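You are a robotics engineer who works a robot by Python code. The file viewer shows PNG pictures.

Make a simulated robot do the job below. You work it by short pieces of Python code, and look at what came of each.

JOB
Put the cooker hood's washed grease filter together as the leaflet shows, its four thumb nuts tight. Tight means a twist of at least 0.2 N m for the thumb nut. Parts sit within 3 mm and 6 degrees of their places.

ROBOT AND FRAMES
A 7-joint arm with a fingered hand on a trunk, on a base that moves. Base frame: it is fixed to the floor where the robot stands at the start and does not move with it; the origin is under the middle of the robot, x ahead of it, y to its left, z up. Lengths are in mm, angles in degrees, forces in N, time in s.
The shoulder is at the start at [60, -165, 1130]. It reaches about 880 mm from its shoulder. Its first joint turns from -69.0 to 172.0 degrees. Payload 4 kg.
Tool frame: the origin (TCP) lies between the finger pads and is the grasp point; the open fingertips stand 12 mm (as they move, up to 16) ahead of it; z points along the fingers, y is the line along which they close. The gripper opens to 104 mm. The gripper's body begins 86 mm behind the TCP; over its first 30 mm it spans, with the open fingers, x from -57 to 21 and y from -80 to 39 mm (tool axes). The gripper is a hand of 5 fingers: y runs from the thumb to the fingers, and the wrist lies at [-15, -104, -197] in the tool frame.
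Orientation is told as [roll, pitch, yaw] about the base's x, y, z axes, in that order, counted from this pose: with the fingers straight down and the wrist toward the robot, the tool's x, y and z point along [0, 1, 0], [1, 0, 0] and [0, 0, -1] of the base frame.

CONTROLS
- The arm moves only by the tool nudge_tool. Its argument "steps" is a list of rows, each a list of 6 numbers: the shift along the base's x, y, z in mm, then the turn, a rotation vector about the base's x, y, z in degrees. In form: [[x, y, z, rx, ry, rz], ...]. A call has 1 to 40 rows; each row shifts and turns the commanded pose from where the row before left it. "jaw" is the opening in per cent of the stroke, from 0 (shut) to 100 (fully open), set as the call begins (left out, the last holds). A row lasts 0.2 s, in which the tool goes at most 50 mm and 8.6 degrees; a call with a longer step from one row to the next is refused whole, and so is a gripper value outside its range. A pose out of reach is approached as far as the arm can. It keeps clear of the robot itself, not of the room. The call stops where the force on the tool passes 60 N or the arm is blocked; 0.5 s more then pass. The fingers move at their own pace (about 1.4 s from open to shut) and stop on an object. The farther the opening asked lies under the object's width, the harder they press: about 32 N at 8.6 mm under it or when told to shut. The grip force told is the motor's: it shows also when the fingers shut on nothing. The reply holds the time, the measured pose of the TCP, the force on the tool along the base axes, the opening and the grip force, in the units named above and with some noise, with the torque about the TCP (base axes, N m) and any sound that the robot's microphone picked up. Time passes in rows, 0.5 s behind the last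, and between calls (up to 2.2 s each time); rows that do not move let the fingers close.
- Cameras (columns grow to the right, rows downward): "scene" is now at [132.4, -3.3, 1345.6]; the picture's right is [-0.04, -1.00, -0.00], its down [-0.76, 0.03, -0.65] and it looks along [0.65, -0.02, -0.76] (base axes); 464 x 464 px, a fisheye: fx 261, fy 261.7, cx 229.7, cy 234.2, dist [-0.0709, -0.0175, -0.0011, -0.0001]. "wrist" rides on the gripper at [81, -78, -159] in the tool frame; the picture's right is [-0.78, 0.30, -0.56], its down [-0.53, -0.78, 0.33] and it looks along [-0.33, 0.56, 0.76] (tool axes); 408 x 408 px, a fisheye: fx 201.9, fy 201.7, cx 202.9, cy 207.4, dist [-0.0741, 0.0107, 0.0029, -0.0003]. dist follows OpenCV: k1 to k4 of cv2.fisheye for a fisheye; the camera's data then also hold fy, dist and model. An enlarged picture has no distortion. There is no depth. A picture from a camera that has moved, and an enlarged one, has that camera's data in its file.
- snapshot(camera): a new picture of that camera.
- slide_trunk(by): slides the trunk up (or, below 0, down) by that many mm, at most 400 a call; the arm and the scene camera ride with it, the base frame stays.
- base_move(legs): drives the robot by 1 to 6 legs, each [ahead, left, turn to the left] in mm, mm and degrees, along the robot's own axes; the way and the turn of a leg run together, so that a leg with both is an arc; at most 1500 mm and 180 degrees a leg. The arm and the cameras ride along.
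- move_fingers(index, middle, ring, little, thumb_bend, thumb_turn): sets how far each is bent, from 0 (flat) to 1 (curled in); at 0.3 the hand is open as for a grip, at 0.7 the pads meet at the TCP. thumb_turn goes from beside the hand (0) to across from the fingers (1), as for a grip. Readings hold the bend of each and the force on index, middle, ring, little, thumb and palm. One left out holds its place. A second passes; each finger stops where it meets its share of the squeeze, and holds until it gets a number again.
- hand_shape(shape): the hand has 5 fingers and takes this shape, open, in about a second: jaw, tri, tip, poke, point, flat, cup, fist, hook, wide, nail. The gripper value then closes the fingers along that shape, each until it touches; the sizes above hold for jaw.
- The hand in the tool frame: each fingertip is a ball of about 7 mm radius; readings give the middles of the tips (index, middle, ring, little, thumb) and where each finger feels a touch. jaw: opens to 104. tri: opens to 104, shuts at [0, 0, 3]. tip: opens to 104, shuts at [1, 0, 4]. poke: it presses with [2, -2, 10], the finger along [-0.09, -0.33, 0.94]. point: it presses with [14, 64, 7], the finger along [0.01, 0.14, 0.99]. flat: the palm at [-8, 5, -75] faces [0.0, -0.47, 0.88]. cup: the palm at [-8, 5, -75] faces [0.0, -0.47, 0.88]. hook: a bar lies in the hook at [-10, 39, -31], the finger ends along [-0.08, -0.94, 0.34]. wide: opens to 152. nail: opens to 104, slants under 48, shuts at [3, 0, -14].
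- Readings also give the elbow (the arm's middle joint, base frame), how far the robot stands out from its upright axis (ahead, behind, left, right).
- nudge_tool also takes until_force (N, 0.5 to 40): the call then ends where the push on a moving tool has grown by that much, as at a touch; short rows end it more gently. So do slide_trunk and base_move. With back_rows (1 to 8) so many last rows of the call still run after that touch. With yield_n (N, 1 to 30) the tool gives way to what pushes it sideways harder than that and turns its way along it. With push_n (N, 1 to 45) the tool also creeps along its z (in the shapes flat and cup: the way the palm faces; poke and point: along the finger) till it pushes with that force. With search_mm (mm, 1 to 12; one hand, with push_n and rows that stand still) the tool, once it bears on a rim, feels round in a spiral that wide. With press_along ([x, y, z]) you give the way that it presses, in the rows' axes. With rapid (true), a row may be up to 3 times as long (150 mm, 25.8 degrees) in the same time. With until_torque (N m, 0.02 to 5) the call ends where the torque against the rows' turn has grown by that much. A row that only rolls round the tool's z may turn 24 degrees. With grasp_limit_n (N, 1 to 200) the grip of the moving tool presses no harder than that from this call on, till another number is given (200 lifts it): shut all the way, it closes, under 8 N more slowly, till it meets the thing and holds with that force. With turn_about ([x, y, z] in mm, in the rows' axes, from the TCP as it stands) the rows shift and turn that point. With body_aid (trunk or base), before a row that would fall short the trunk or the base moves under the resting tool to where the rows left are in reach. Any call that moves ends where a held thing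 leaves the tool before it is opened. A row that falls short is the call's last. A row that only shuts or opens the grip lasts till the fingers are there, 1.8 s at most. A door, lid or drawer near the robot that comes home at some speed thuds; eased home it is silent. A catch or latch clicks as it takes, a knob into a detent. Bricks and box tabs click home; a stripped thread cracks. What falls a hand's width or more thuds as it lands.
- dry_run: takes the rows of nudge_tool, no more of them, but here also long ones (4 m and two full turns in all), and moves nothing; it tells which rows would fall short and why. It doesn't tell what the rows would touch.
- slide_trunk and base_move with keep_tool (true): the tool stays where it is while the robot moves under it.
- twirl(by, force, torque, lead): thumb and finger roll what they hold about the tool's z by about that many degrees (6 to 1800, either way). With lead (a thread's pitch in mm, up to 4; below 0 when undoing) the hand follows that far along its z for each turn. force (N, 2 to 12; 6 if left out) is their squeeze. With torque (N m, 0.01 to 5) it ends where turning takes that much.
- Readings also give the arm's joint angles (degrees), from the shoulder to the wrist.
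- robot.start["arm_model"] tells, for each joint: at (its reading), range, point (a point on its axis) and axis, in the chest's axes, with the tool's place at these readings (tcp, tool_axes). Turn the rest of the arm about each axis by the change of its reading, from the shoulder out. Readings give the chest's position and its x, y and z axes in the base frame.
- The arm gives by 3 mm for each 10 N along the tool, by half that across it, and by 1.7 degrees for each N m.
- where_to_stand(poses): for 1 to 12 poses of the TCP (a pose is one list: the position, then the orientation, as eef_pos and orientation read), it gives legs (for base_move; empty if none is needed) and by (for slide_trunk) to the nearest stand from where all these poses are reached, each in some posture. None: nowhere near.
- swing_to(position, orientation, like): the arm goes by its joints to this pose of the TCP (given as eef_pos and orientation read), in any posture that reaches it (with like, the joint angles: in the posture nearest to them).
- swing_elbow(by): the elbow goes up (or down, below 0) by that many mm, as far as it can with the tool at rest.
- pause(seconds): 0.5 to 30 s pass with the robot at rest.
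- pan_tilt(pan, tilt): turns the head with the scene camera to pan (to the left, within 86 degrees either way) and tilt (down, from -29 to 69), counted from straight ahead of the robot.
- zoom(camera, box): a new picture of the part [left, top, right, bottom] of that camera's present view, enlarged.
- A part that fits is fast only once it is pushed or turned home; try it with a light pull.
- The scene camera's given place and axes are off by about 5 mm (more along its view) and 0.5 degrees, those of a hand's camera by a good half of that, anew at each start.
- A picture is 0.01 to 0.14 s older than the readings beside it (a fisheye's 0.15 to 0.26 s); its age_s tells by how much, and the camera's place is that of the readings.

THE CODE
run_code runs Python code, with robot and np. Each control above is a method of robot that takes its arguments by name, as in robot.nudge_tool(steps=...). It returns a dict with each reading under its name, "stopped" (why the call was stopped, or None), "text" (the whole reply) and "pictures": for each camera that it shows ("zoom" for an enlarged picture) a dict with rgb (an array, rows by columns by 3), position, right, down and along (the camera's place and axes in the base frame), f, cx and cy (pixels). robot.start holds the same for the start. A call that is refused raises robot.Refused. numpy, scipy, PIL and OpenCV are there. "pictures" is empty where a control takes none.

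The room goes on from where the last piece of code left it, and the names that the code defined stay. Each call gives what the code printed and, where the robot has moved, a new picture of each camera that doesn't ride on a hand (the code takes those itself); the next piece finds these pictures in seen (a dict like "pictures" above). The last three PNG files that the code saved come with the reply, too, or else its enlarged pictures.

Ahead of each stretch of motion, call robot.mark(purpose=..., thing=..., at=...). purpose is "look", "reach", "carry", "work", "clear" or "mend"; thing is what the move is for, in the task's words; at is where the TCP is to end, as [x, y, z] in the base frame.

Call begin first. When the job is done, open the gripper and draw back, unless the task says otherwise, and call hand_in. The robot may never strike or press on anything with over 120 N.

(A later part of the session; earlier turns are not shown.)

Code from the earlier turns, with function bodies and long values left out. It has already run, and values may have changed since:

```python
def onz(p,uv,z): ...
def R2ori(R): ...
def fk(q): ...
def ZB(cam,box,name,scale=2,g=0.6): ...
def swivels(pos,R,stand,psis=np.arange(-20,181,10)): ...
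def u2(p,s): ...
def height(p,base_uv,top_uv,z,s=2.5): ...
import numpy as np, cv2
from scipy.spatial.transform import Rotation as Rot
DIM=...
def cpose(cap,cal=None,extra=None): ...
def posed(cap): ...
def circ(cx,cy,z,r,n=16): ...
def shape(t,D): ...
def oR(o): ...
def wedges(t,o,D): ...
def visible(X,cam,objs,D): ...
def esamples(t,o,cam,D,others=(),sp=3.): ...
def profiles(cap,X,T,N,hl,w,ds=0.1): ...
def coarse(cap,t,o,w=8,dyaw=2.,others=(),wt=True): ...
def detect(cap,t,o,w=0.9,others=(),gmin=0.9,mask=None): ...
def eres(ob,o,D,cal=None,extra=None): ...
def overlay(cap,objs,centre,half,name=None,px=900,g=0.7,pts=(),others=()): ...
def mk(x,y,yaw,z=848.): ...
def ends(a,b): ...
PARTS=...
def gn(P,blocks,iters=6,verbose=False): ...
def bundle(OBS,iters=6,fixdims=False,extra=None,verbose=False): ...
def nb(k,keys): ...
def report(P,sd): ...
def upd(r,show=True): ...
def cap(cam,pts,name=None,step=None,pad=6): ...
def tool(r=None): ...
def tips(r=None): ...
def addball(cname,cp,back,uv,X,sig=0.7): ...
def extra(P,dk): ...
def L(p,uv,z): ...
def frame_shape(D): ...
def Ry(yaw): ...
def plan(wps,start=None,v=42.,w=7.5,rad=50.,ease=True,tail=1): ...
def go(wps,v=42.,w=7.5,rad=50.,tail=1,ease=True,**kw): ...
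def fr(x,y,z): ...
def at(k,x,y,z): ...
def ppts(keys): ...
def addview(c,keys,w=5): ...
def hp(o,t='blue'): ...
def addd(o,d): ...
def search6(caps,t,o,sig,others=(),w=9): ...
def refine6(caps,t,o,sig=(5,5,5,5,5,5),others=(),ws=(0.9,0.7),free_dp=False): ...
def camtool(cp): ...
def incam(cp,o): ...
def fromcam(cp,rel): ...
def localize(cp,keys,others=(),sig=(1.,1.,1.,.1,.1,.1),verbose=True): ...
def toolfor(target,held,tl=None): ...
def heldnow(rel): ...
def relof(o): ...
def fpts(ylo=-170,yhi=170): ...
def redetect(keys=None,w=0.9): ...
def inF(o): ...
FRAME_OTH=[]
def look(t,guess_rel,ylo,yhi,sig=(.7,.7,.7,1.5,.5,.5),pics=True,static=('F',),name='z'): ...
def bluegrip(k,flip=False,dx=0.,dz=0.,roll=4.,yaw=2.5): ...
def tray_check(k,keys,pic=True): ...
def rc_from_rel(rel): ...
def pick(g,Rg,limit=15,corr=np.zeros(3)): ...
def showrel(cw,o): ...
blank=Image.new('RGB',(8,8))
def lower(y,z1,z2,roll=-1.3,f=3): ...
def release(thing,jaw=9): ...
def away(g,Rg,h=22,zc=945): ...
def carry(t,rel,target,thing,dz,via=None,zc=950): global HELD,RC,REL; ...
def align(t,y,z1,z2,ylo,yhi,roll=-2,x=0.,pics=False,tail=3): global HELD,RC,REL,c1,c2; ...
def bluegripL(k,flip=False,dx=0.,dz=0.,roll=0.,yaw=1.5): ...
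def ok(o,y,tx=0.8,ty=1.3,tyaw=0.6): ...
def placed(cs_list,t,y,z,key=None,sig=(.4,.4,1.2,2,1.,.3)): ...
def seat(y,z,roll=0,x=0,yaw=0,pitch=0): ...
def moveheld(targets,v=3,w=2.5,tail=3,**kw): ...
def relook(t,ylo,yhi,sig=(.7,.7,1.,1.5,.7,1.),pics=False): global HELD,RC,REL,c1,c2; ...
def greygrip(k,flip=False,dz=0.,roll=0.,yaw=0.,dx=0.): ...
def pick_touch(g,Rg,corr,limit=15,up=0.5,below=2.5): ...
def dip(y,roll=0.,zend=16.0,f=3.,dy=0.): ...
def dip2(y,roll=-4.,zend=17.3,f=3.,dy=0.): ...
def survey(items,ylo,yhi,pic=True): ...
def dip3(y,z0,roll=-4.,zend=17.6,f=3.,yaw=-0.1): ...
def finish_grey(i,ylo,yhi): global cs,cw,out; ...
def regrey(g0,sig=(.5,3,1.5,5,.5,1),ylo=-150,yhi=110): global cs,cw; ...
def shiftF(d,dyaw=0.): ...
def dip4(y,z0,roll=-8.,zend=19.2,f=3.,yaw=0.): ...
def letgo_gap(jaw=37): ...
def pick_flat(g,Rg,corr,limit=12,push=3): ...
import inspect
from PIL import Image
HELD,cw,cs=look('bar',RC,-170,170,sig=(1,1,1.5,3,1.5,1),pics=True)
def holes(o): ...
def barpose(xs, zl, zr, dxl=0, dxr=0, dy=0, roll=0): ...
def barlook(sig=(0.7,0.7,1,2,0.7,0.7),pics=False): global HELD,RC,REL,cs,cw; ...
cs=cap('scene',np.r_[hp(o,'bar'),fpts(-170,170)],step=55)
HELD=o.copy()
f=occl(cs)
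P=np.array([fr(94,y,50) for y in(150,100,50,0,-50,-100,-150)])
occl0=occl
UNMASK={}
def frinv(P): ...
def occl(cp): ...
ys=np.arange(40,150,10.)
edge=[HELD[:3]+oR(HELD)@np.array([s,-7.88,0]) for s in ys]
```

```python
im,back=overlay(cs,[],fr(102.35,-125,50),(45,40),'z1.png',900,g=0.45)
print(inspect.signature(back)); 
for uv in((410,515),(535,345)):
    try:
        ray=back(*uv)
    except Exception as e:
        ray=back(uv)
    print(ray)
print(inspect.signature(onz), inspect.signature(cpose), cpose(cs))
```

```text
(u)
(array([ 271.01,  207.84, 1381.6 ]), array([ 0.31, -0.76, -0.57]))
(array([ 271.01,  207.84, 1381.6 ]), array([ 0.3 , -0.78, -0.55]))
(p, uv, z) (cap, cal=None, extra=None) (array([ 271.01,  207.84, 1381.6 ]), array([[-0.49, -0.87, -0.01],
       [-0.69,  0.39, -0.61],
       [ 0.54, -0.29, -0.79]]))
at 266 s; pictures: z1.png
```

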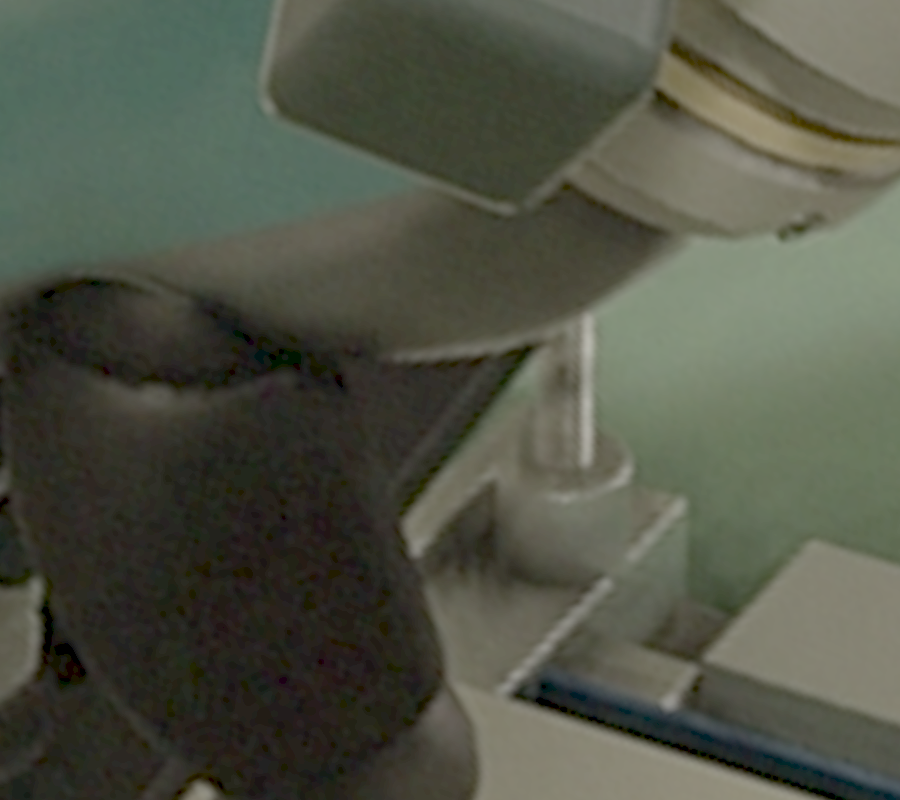

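```python
for uv in((410,505),(530,352)):
    c,d=back(uv); Pq=c+d*(852+57-c[2])/d[2]; print(frinv(Pq))
UNMASK['scene']=lambda Q,m: m|((Q[:,1]<-92)&(Q[:,1]>-122)&(Q[:,0]<96))
o=HELD.copy()
for w in(3,2):
    res=refine6([cs,cw],'bar',o,ws=(w,1.2,0.8)); o=res[0]; print(inF(o),res[1:],holes(o).tolist())
im,back=overlay(cs,[('bar',o)],fr(102.35,-125,50),(45,40),'z1.png',900,g=0.45)
print(incam(cw,o)[0])
```

```text
[[ 91.6  -97.97  57.  ]]
[[  94.4  -127.18   57.  ]]
[ 93.85  -0.22  49.21   0.08  -4.83 -87.34] (array([0.11, 0.61, 1.04, 0.64, 0.39, 0.23]), [(93, 164, 0.1), (78, 159, 0.05)]) [[-15.42, -0.91, 36.62], [-1.58, 0.47, 61.81]]
[ 93.85  -0.22  49.21   0.07  -4.82 -87.34] (array([0.11, 0.61, 1.04, 0.64, 0.39, 0.23]), [(93, 164, 0.1), (78, 159, 0.05)]) [[-15.42, -0.91, 36.62], [-1.58, 0.47, 61.81]]
[  1.67  35.04 190.78]
at 266 s; pictures: z1.png
```

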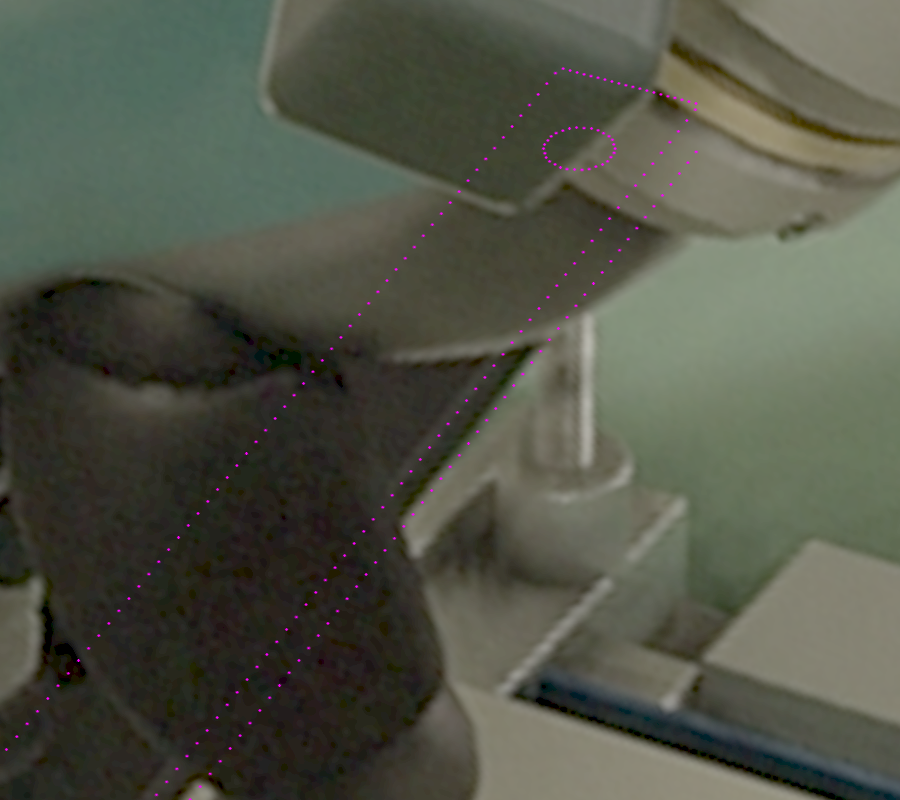

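```python
HELD=o.copy(); RC=incam(cw,HELD); REL=relof(HELD); RCgood=(np.array([1.71,34.91,190.47]),RC[1].copy())
t1=barpose(102.35,58.5,64,dxl=-13,dxr=-1); t2=barpose(102.35,58.5,63.5)
rows=plan([toolfor(t1,HELD)+(2,),toolfor(t2,HELD)],v=3,w=1.2,tail=0); print(len(rows),robot.dry_run(steps=rows)['text'][:60])
pp,RR=toolfor(barpose(102.35,30,30),HELD); print(pp,R2ori(RR)); print(robot.dry_run(steps=plan([toolfor(t2,HELD),(pp,RR)],v=5,tail=0))['text'][:100])
robot.mark(purpose='mend',thing='first black bar',at=np.round(pp,1).tolist())
moveheld([t1,t2],v=3,w=1.2,tail=3)
UNMASK.clear()
barlook(sig=(1,1,1.5,3,1.5,1),pics=False); print(RC[0],REL[0])
ZB('scene',[295,165,395,215],'z1.png',2,g=0.55)
```

```text
8 every row is in reach
fingertips at the last pose, as now be
[ 554.02 -333.43  876.82] [14.93 -2.6  -8.99]
every row is in reach
fingertips at the last pose, as now bent (base frame): [[566.0, -335.0, 892.0]
t 268.5 stop: None | pos [554.6, -333.6, 908.3] [14.0, -2.7, -8.7] F [-0.7, -0.5, -0.5] T [0.02, 0.01, 0.03] gap 9.2 6.5 ff [7.0, 0.0, 0.0, 0.1, 7.4, 0.1] q [ 60.  94. -76.  82. 122. -40. -22.]
    {'mean force': [-0.37, 0.04, -1.07], 'touch': [[-1.1, 6.2, -7.7], None, None, None, [-1.1, -9.0, -7.1]], "joints allow a turn about the tool's z of": [180.0, -80.0]}
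loc wrist shift [ 1.41 -0.17 -0.71] rot [-0.02  0.02  0.2 ] n 141 / 155 med 0.15
loc scene shift [ 0.67 -0.22 -0.66] rot [-0.01  0.03  0.  ] n 436 / 488 med 0.1
held in frame [101.86   0.11  60.88   1.44  -4.31 -86.09] [0.19 0.47 0.87 0.68 0.35 0.19] [(78, 164, 0.12), (74, 159, 0.05)]
holes (dx,dy,z) left,right [[-10.68, -0.66, 49.63], [9.71, 0.88, 72.13]]
[  2.03  35.43 190.27] [ 0.67 -0.69 -4.59]
at 269 s; pictures: scene, z1.png
```

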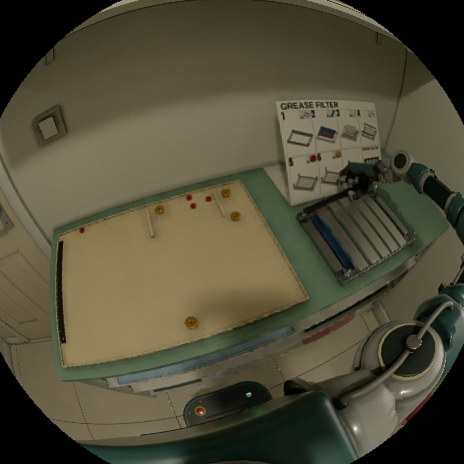

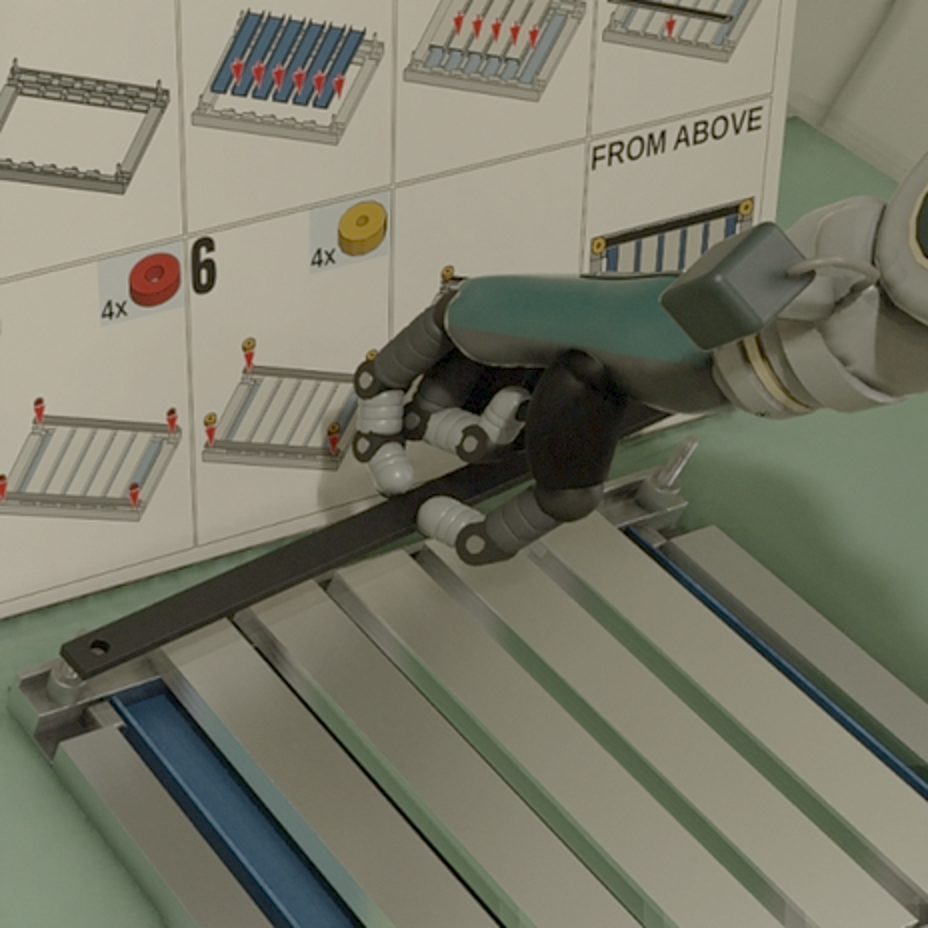

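```python
rows=[[0,0,1,0,0,1.5],[0,0,3,0,0,1.5],[0,0,5,0,0,0.5],[0,0,5,0,0,0],[0,0,4,0,0,0],[0,0,1,0,0,0]]+[[0]*6]*3
r=upd(robot.nudge_tool(steps=rows))
def barlook2(sigy=2.5,pics=False):
    """fit with wide yaw and pitch search; the pinch point is kept near its known place"""
    global HELD,RC,REL,cw,cs
    o0=heldnow(REL)
    os_=[o0+[0,0,0,0,a,b] for a in(-3,3) for b in(-3,3)]
    P=np.concatenate([hp(x,'bar') for x in os_]+[fpts(-170,170)])
    cw=cap('wrist',P,step=65); cs=cap('scene',P,step=55)
    localize(cw,['F'],others=FRAME_OTH,sig=(2,2,2,.1,.1,.1)); localize(cs,['F'],others=FRAME_OTH)
    o=fromcam(cw,RC); best=None
    for dyw in(-sigy,0,sigy):
        for dp in(-1.5,0):
            res=search6([cs,cw],'bar',o+[0,0,0,0,dp,dyw],(.7,.7,1,2,1.2,1.2),w=12)
            if best is None or res[1]>best[1]: best=res
    res=refine6([cs,cw],'bar',best[0]); HELD=res[0]; RC=incam(cw,HELD); REL=relof(HELD)
    print('held',inF(HELD),res[1:],'score',round(best[1],2)); print('holes (dx,dy,z) left,right',holes(HELD).tolist(),'incam',RC[0])
    overlay(cw,[('bar',HELD)],HELD[:3]+oR(HELD)@[-120,0,0],(60,45),'z2.png',800,g=0.5)
    overlay(cs,[('bar',HELD)],HELD[:3],(140,120),'z1.png',1000,g=0.5)
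barlook2()
```

```text
t 270.4 stop: None | pos [554.6, -333.2, 928.2] [14.1, -2.7, -5.7] F [0.3, 0.8, -0.6] T [0.03, 0.04, 0.0] gap 9.3 6.0 ff [6.3, 0.0, 0.0, 0.1, 6.2, 0.1] q [ 62.  93. -73.  80. 122. -46. -24.]
    {'mean force': [0.09, -0.34, -0.58], 'touch': [[-1.0, 6.6, -8.6], None, None, None, [-0.8, -9.3, -7.0]], "joints allow a turn about the tool's z of": [180.0, -70.0]}
loc wrist shift [ 0.57  1.86 -0.77] rot [0.05 0.01 0.09] n 218 / 226 med 0.15
loc scene shift [ 0.52  0.1  -0.29] rot [0.01 0.03 0.04] n 475 / 519 med 0.11
held [102.57   1.    79.25   1.73  -5.88 -88.16] (array([0.1 , 0.43, 0.74, 0.62, 0.28, 0.16]), [(88, 164, 0.08), (77, 159, 0.03)]) score 0.73
holes (dx,dy,z) left,right [[-4.57, 0.13, 63.92], [5.0, 1.86, 94.58]] incam [  0.9   35.17 190.87]
at 270 s; pictures: scene, z2.png, z1.png
```

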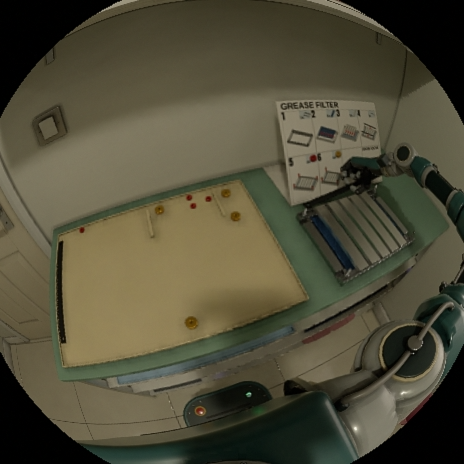

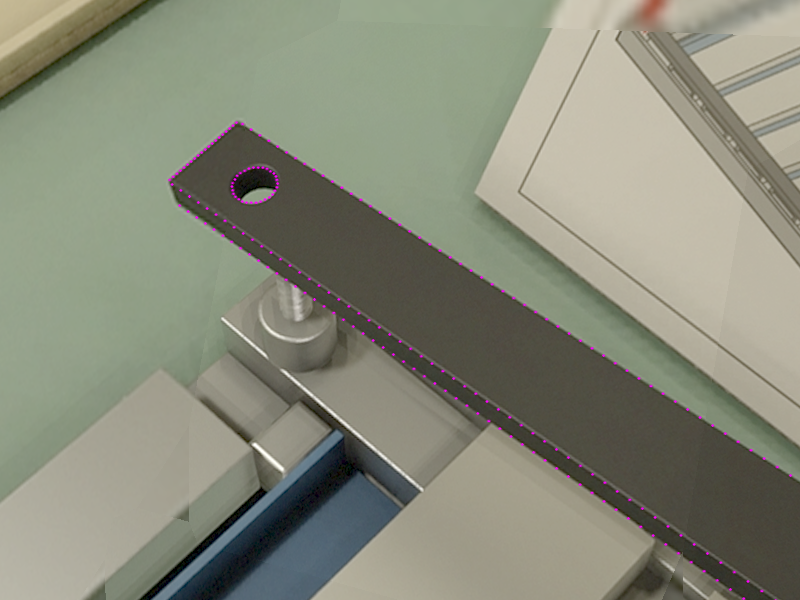

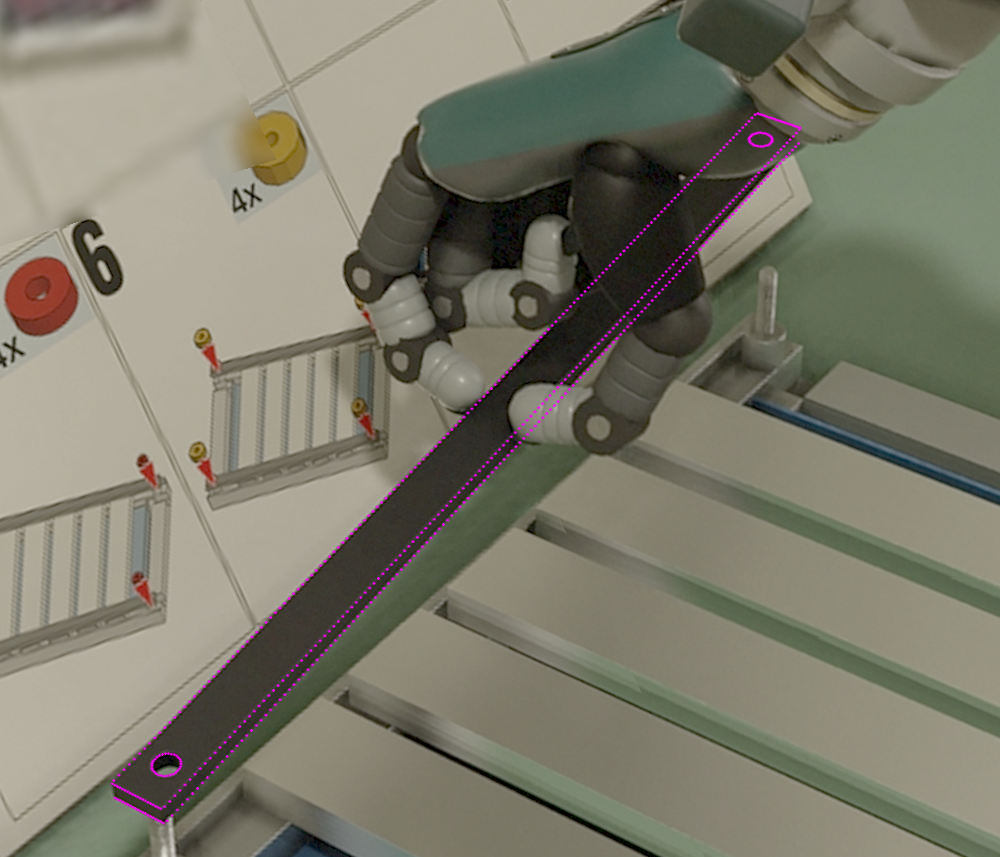

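```python
def barmove(dxl=0,dxr=0,dy=0,dz=0,n=3,tail=3,**kw):
    """shift the bar's left and right holes across the rail by dxl, dxr (frame x), along it by dy, and by dz; no change of pitch"""
    d=oR(PARTS['F'][1])@np.array([(dxl+dxr)/2,dy,dz]); rz=np.degrees((dxr-dxl)/DIM['Dr'])
    wts=np.sin(np.pi*(np.arange(n)+.5)/n); wts/=wts.sum()
    rows=[(np.r_[d,0,0,rz]*w).tolist() for w in wts]+[[0]*6]*tail
    return upd(robot.nudge_tool(steps=rows,**kw))
barmove(dxl=4.57,dxr=-5.0,dy=-0.13,dz=-2.0,n=4,tail=3)
barlook2(1.0)
```

```text
t 271.9 stop: None | pos [553.6, -332.6, 926.4] [14.3, -2.7, -7.4] F [0.1, -0.2, -0.9] T [-0.01, 0.05, -0.04] gap 9.5 6.0 ff [5.9, 0.1, 0.1, 0.0, 6.0, 0.1] q [ 62.  94. -74.  81. 122. -44. -22.]
    {'mean force': [0.41, -0.24, -0.57], 'touch': [[-0.7, 6.9, -7.7], None, None, None, [-0.5, -8.7, -7.3]], "joints allow a turn about the tool's z of": [180.0, -80.0]}
loc wrist shift [ 1.56  0.17 -1.44] rot [0.01 0.05 0.04] n 227 / 232 med 0.15
loc scene shift [ 1.03  0.13 -1.01] rot [0.02 0.07 0.03] n 472 / 514 med 0.11
held [102.09   1.6   78.4    1.44  -5.54 -89.9 ] (array([0.11, 0.38, 0.62, 0.6 , 0.24, 0.15]), [(90, 164, 0.09), (79, 159, 0.03)]) score 0.83
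holes (dx,dy,z) left,right [[-0.51, 0.9, 63.93], [-0.0, 2.3, 92.87]] incam [  0.88  35.04 190.03]
at 272 s; pictures: scene, z2.png, z1.png
```

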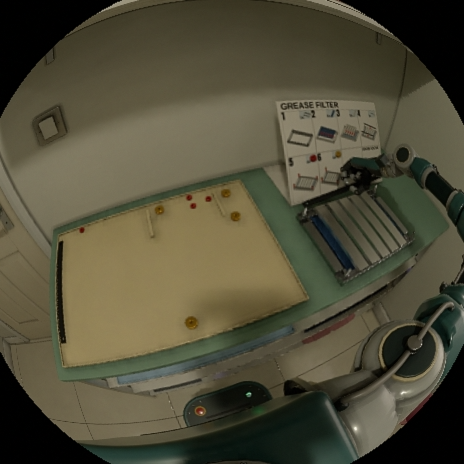

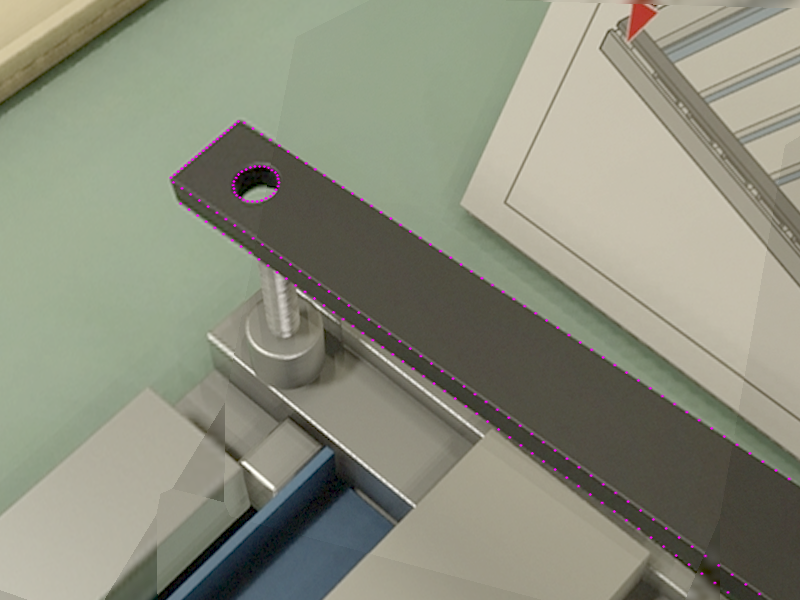

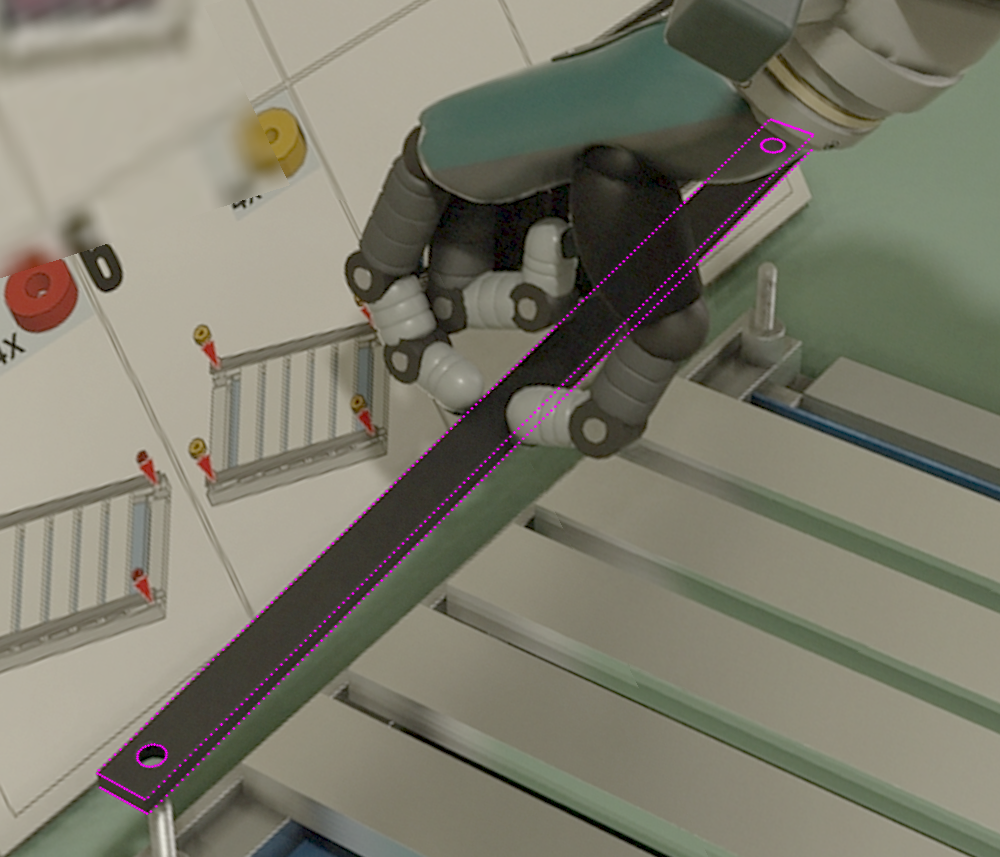

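```python
Rf=oR(PARTS['F'][1])
d=Rf@np.array([0.45,-1.05,0])
rows=[[d[0]/2,d[1]/2,-2,0,0,0],[d[0]/2,d[1]/2,-3,0,0,0]]+[[0,0,-2,0,0,0]]*6+[[0]*6]*3
r=upd(robot.nudge_tool(steps=rows))
barlook2(1.5)
```

```text
t 274.2 stop: None | pos [554.9, -334.1, 909.7] [14.3, -2.7, -7.4] F [-0.1, 0.4, -0.6] T [-0.01, 0.01, -0.04] gap 9.5 6.3 ff [5.9, 0.0, 0.0, 0.0, 6.0, 0.1] q [ 60.  93. -75.  80. 124. -42. -24.]
    {'mean force': [-0.02, 0.21, -0.81], 'touch': [[-0.5, 7.2, -8.3], None, None, None, [-0.6, -8.6, -6.9]], "joints allow a turn about the tool's z of": [180.0, -70.0]}
loc wrist shift [ 1.34  0.54 -0.95] rot [ 0.01 -0.02  0.08] n 164 / 197 med 0.12
loc scene shift [ 0.99 -0.06 -0.52] rot [-0.01  0.05  0.04] n 439 / 492 med 0.09
held [102.29   0.74  60.45   4.07  -7.38 -85.  ] (array([0.29, 0.52, 1.15, 0.78, 0.48, 0.22]), [(79, 164, 0.09), (68, 159, 0.06)]) score 0.7
holes (dx,dy,z) left,right [[-13.01, -1.07, 41.21], [12.88, 2.54, 79.7]] incam [  0.36  34.99 190.3 ]
at 274 s; pictures: scene, z2.png, z1.png
```

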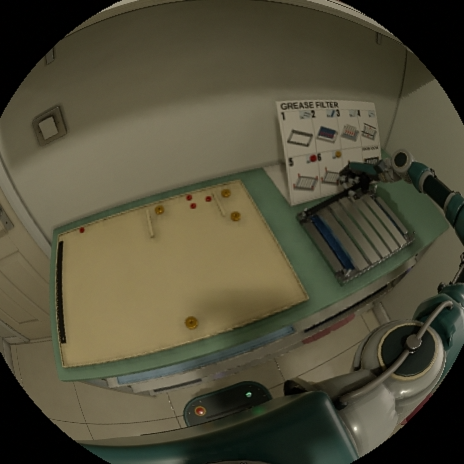

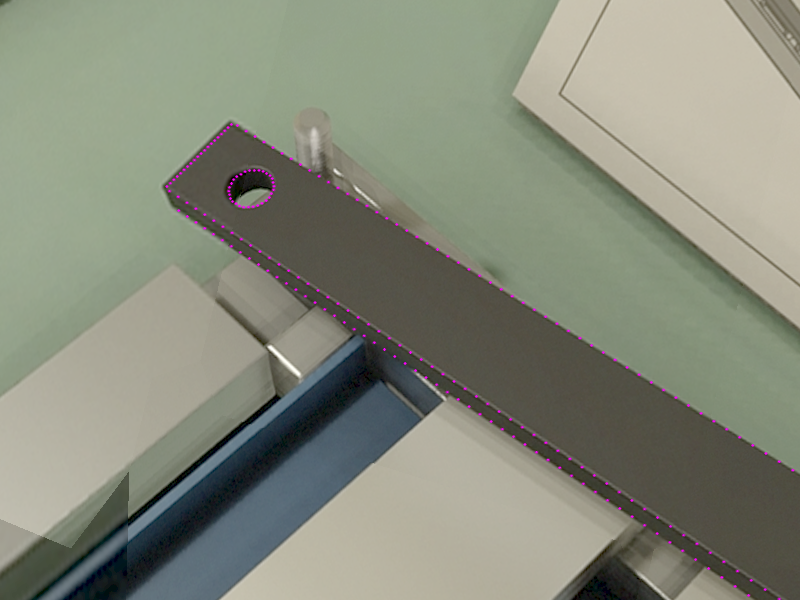

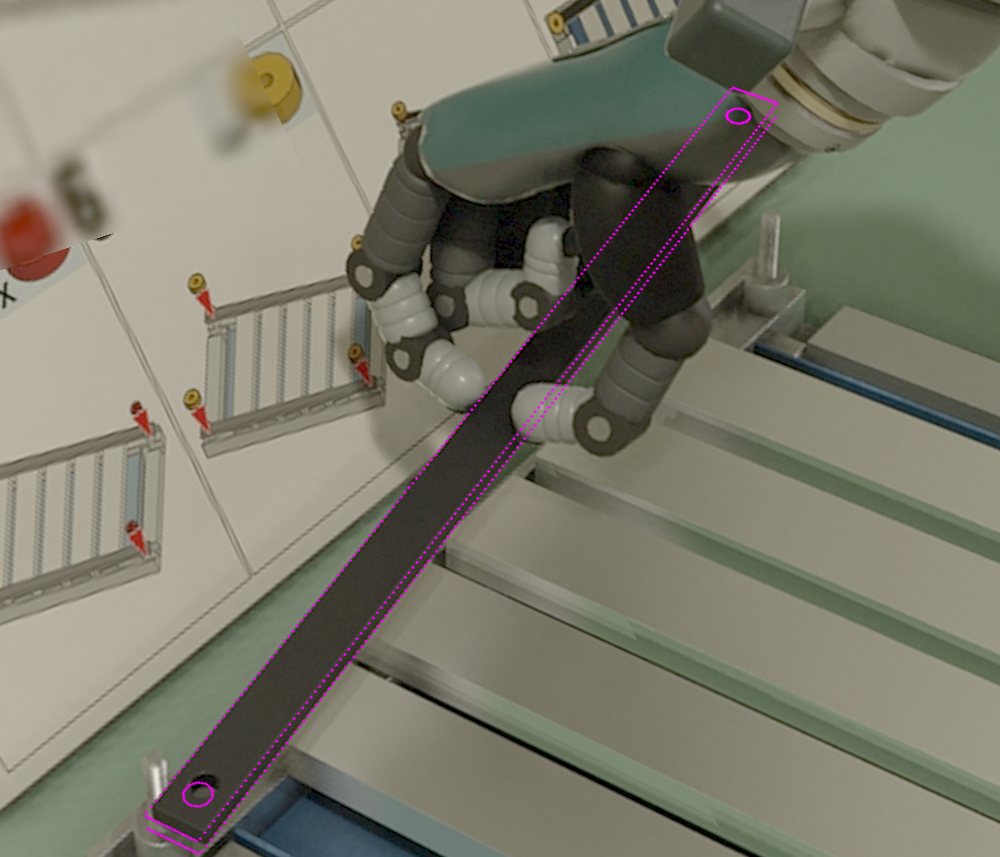

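```python
best=None
for zl in(42,44,46):
    o=barpose(102.35,zl,122-zl,dxl=-11.5,dxr=11.5,roll=2)
    res=search6([cs,cw],'bar',o,(.7,.7,1,2,.8,.8),w=10)
    if best is None or res[1]>best[1]: best=res
res=refine6([cs,cw],'bar',best[0]); o=res[0]; print(inF(o),res[1:],best[1],holes(o).tolist(),incam(cw,o)[0])
overlay(cw,[('bar',o)],fr(98,147,48),(22,18),'z1.png',900,g=0.5)
overlay(cs,[('bar',o)],fr(98,147,48),(22,18),'z2.png',900,g=0.5)
overlay(cw,[('bar',o)],o[:3]+[0,0,5],(28,22),'z3.png',900,g=0.45)
```

```text
[102.22   1.08  60.55   3.82  -7.25 -84.89] (array([0.14, 0.47, 1.03, 0.76, 0.39, 0.17]), [(76, 164, 0.09), (80, 159, 0.05)]) 0.7650015776790772 [[-13.35, -0.71, 41.64], [13.09, 2.86, 79.46]] [  0.07  34.85 190.14]
at 274 s; pictures: z1.png, z2.png, z3.png
```

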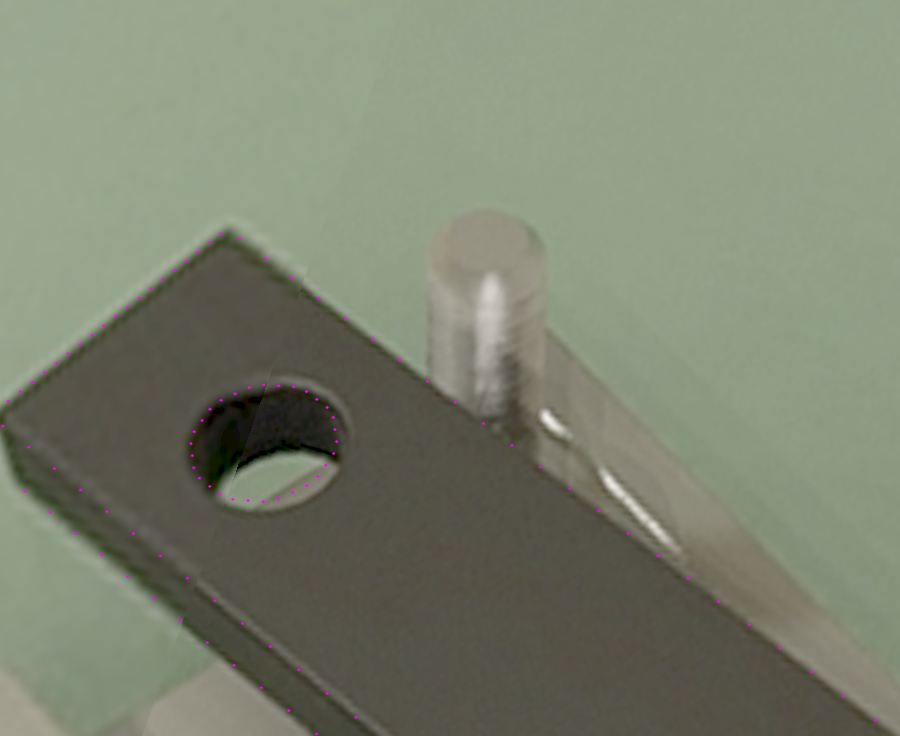

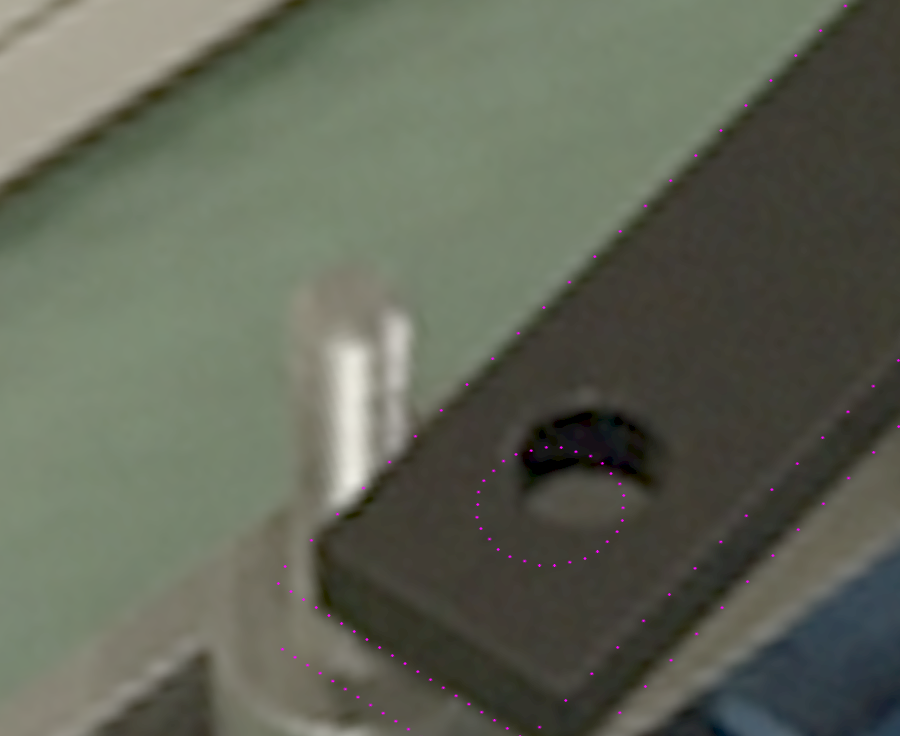

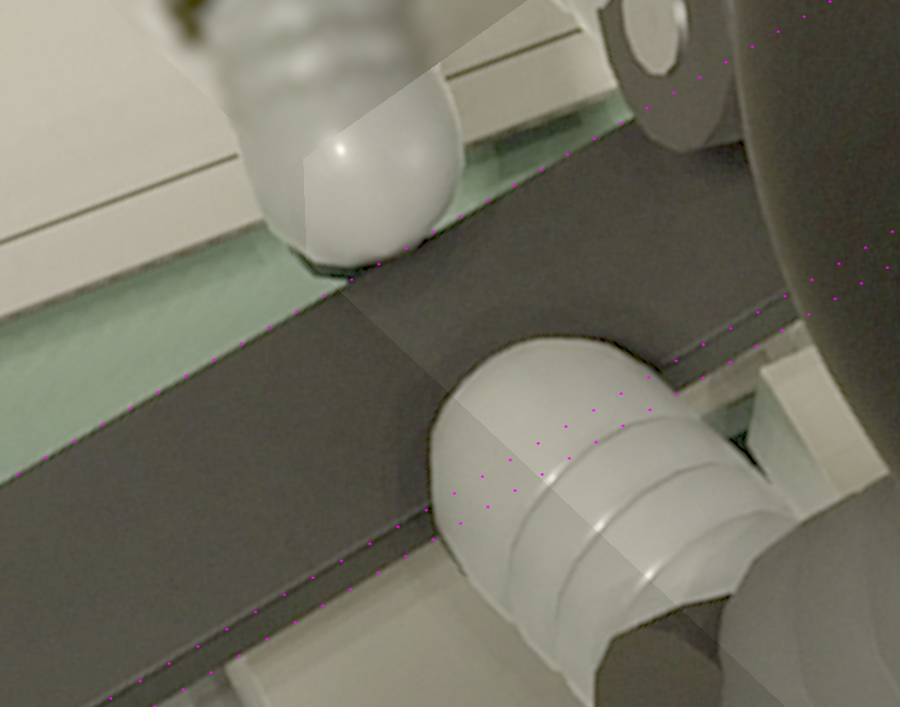

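```python
_,bw=overlay(cw,[],fr(98,147,48),(22,18),'z1.png',900,g=0.5)
_,bs=overlay(cs,[],fr(98,147,48),(22,18),'z2.png',900,g=0.5)
def tri2(r1,r2):
    A=np.zeros((3,3)); b=np.zeros(3)
    for c,d in(r1,r2):
        d=d/np.linalg.norm(d); M=np.eye(3)-np.outer(d,d); A+=M; b+=M@c
    X=np.linalg.solve(A,b); c,d=r1; d=d/np.linalg.norm(d)
    return X, 2*np.linalg.norm((X-c)-d*((X-c)@d))
X,e=tri2(bw((268,444)),bs((590,462))); print('hole top',frinv(X),e)
X2,e=tri2(bw((487,243)),bs((350,285))); print('stud top',frinv(X2),e)
o=barpose(102.35,frinv(X)[0,2]-5.3,122-(frinv(X)[0,2]-5.3),dxl=frinv(X)[0,0]-102.35,dxr=-(frinv(X)[0,0]-102.35),roll=2,dy=0)
o[:3]+=X-(o[:3]+oR(o)@[-149.74,0,5.3])
res=refine6([cs,cw],'bar',o,ws=(1.5,1,0.7)); o=res[0]; print(inF(o),res[1:],holes(o).tolist(),incam(cw,o)[0])
overlay(cw,[('bar',o)],fr(98,147,48),(22,18),'z1.png',900,g=0.5)
overlay(cs,[('bar',o)],fr(98,147,48),(22,18),'z2.png',900,g=0.5)
```

```text
hole top [[ 87.65 147.94  49.39]] 0.14267240559773467
stud top [[102.29 149.41  52.26]] 0.2590461096772573
[102.84  -0.57  59.78   3.33  -6.14 -84.31] (array([0.11, 0.52, 1.08, 0.76, 0.4 , 0.19]), [(87, 164, 0.09), (77, 159, 0.05)]) [[-14.27, -2.16, 43.78], [15.26, 1.02, 75.78]] [  1.44  35.47 191.35]
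at 274 s; pictures: z1.png, z2.png
```

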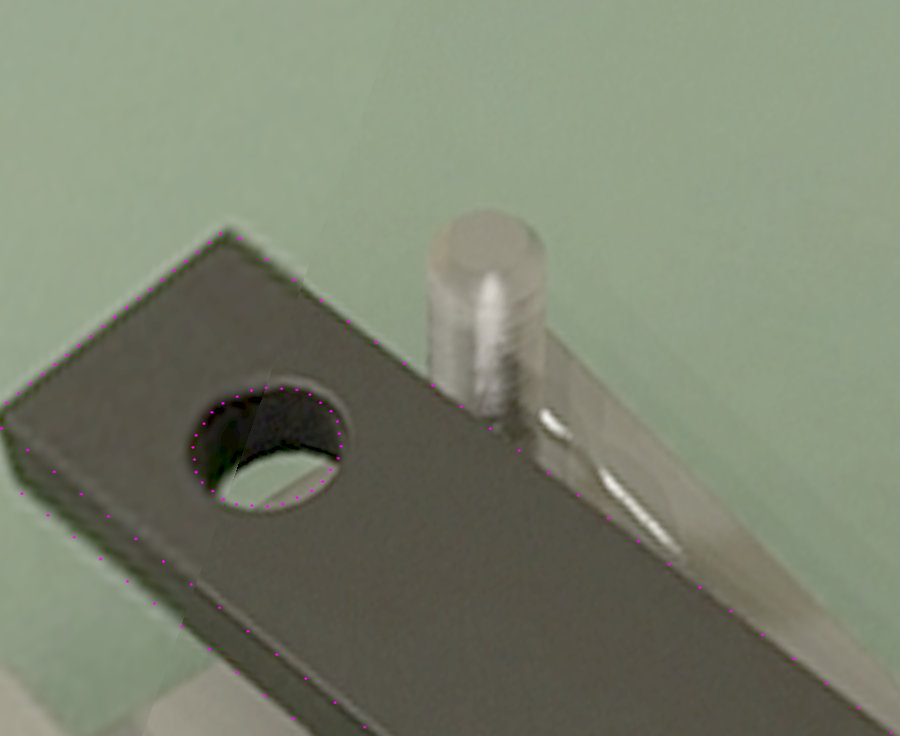

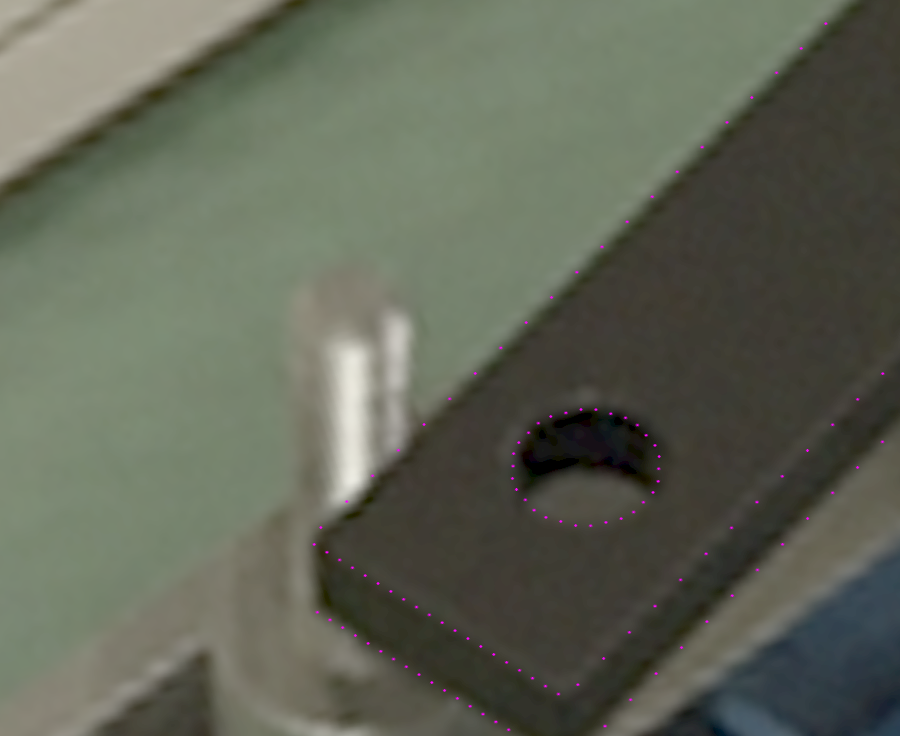

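```python
HELD=o.copy(); RC=incam(cw,HELD); REL=relof(HELD)
DIM['hst']=52.4
ims=[]
for i in range(3):
    r=upd(robot.pause(seconds=0.5))
    c=cap('wrist',np.array([fr(90,147,48),fr(105,150,50)]),step=65)
    c['dp']=cw['dp']
    im,_=overlay(c,[('bar',HELD)],fr(95,147,48),(26,20),None,520,g=0.5); ims.append(np.asarray(im))
Image.fromarray(np.concatenate(ims,1)).save('z1.png')
```

```text
t 274.7 stop: None | pos [555.0, -334.1, 909.7] [14.3, -2.7, -7.4] F [0.2, 0.6, -0.7] T [0.03, 0.03, -0.02] gap 9.5 6.1 ff [5.7, 0.0, 0.0, 0.0, 5.9, 0.0] q [ 60.  93. -75.  80. 124. -42. -24.]
    {'mean force': [-0.28, 0.09, -0.62], 'touch': [[-0.8, 7.6, -7.6], None, None, None, [-0.7, -9.1, -7.6]]}
t 275.2 stop: None | pos [554.9, -334.1, 909.8] [14.3, -2.7, -7.3] F [0.1, 0.0, -0.6] T [-0.01, -0.03, -0.01] gap 9.5 6.3 ff [5.6, 0.1, 0.0, 0.0, 5.8, 0.0] q [ 60.  93. -75.  80. 124. -42. -25.]
    {'mean force': [-0.34, -0.35, -0.29], 'touch': [[-1.6, 6.6, -7.7], None, None, None, [-1.1, -9.2, -6.7]]}
t 275.7 stop: None | pos [555.0, -334.1, 909.7] [14.3, -2.7, -7.3] F [0.4, -0.3, -0.7] T [0.01, 0.03, 0.01] gap 9.5 5.7 ff [5.6, 0.0, 0.1, 0.0, 5.8, 0.0] q [ 60.  93. -75.  80. 124. -42. -25.]
    {'mean force': [-0.44, -0.16, -0.44], 'touch': [[-0.9, 6.7, -7.8], None, None, None, [-0.7, -9.1, -6.4]]}
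at 276 s; pictures: scene, z1.png
```

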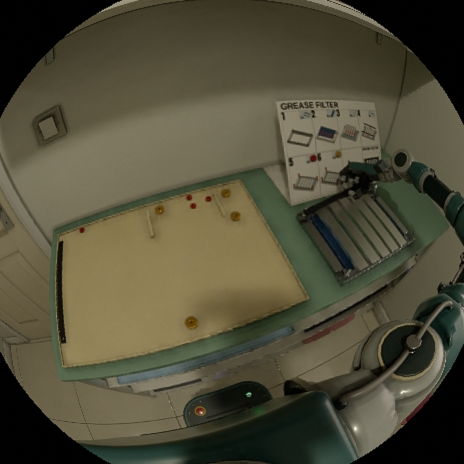

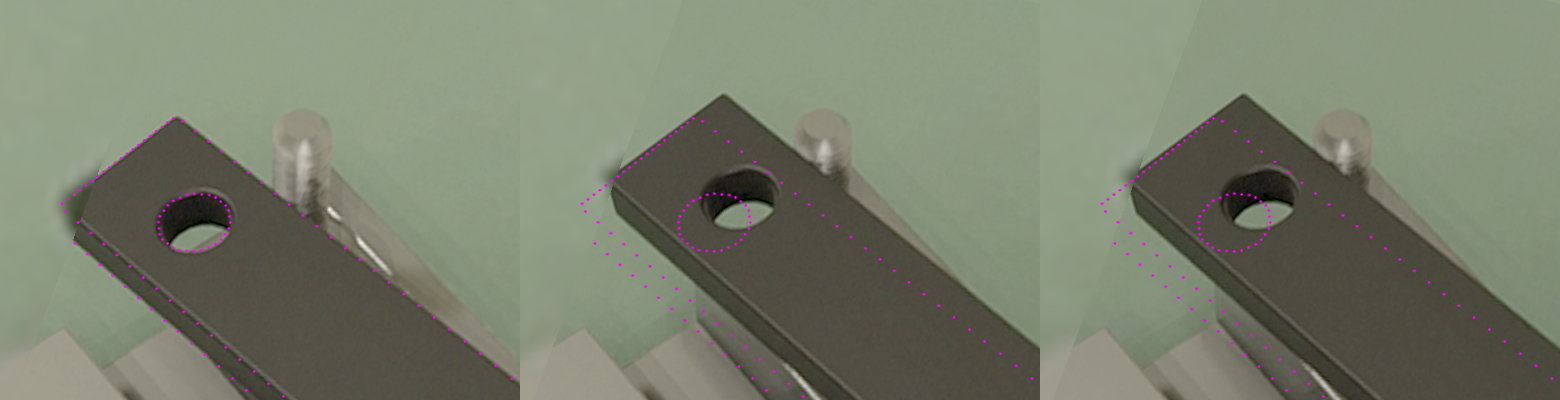

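```python
def frel(path,v=3,tail=3,rad=4,w=1.5,**kw):
    """relative tool path; points are offsets in the frame's axes from the present pose, optional 4th..6th: turn about frame x,y,z"""
    p,R=tool(); Rf=oR(PARTS['F'][1]); wps=[]
    for i,q in enumerate(path):
        q=np.r_[q,np.zeros(6-len(q))]
        wp=(p+Rf@q[:3],Rot.from_rotvec(np.radians(Rf@q[3:])).as_matrix()@R)
        wps.append(wp+(rad,) if i<len(path)-1 else wp)
    rows=plan(wps,start=(p,R),v=v,w=w,ease=False,tail=tail)
    return upd(robot.nudge_tool(steps=rows,**kw))
robot.mark(purpose='mend',thing='first black bar',at=[554.0,-333.4,877.0])
frel([(-13,0.5,0),(-13,1.5,13.5),(-0.6,2.5,13.5)],v=3.2,tail=5)
def lefthole(name='z'):
    """pose of the bar from both cameras, searched along the weak direction too"""
    global HELD,RC,REL,cw,cs
    o0=heldnow(REL)
    os_=[o0+[0,0,0,0,a,b] for a in(-3,3) for b in(-6,0,4)]
    P=np.concatenate([hp(x,'bar') for x in os_]+[fpts(-170,170)])
    cw=cap('wrist',P,step=65); cs=cap('scene',P,step=55)
    localize(cw,['F'],others=FRAME_OTH,sig=(2,2,2,.1,.1,.1),verbose=False); localize(cs,['F'],others=FRAME_OTH,verbose=False)
    return fitbar()
def fitbar(yaws=(-5.5,-3,0,3),pits=(-2,0,2)):
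    global HELD,RC,REL
    o=fromcam(cw,RC); c=[]
    for dyw in yaws:
        for dp in pits:
            res=search6([cs,cw],'bar',o+[0,0,0,0,dp,dyw],(.7,.7,1,2,1.2,1.2),w=12); c.append(res)
    c.sort(key=lambda x:-x[1]); best=c[0]
    res=refine6([cs,cw],'bar',best[0]); HELD=res[0]; RC=incam(cw,HELD); REL=relof(HELD)
    print('held',inF(HELD),res[1:],'scores',np.round([x[1] for x in c[:4]],2)); print('holes (dx,dy,z) left,right',holes(HELD).tolist(),'incam',RC[0])
    L=HELD[:3]+oR(HELD)@[-149.7,0,0]
    a,_=overlay(cw,[('bar',HELD)],L,(22,20),None,600,g=0.5); b,_=overlay(cs,[('bar',HELD)],L,(22,20),None,600,g=0.5)
    Image.fromarray(np.concatenate([np.asarray(a),np.asarray(b)],1)).save('z1.png')
    overlay(cs,[('bar',HELD)],HELD[:3]+oR(HELD)@[110,0,0],(60,50),'z2.png',700,g=0.5)
lefthole()
```

```text
t 279.2 stop: None | pos [553.4, -331.8, 922.5] [14.3, -2.7, -7.4] F [0.4, -0.7, -1.6] T [0.03, 0.0, 0.0] gap 9.6 5.8 ff [5.4, 0.1, 0.1, 0.1, 5.5, 0.0] q [ 60.  94. -73.  82. 122. -43. -22.]
    {'mean force': [-0.23, -0.25, -0.66], 'touch': [[-1.0, 6.5, -8.1], None, None, None, [-0.3, -10.7, -7.0]], "joints allow a turn about the tool's z of": [180.0, -80.0]}
held [101.71   1.98  73.97   3.57  -6.31 -88.09] (array([0.1 , 0.4 , 0.76, 0.68, 0.29, 0.15]), [(87, 164, 0.09), (78, 159, 0.03)]) scores [0.8  0.78 0.77 0.75]
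holes (dx,dy,z) left,right [[-5.6, 1.0, 57.52], [4.31, 2.97, 90.42]] incam [  1.11  35.25 190.81]
at 279 s; pictures: scene, z1.png, z2.png
```

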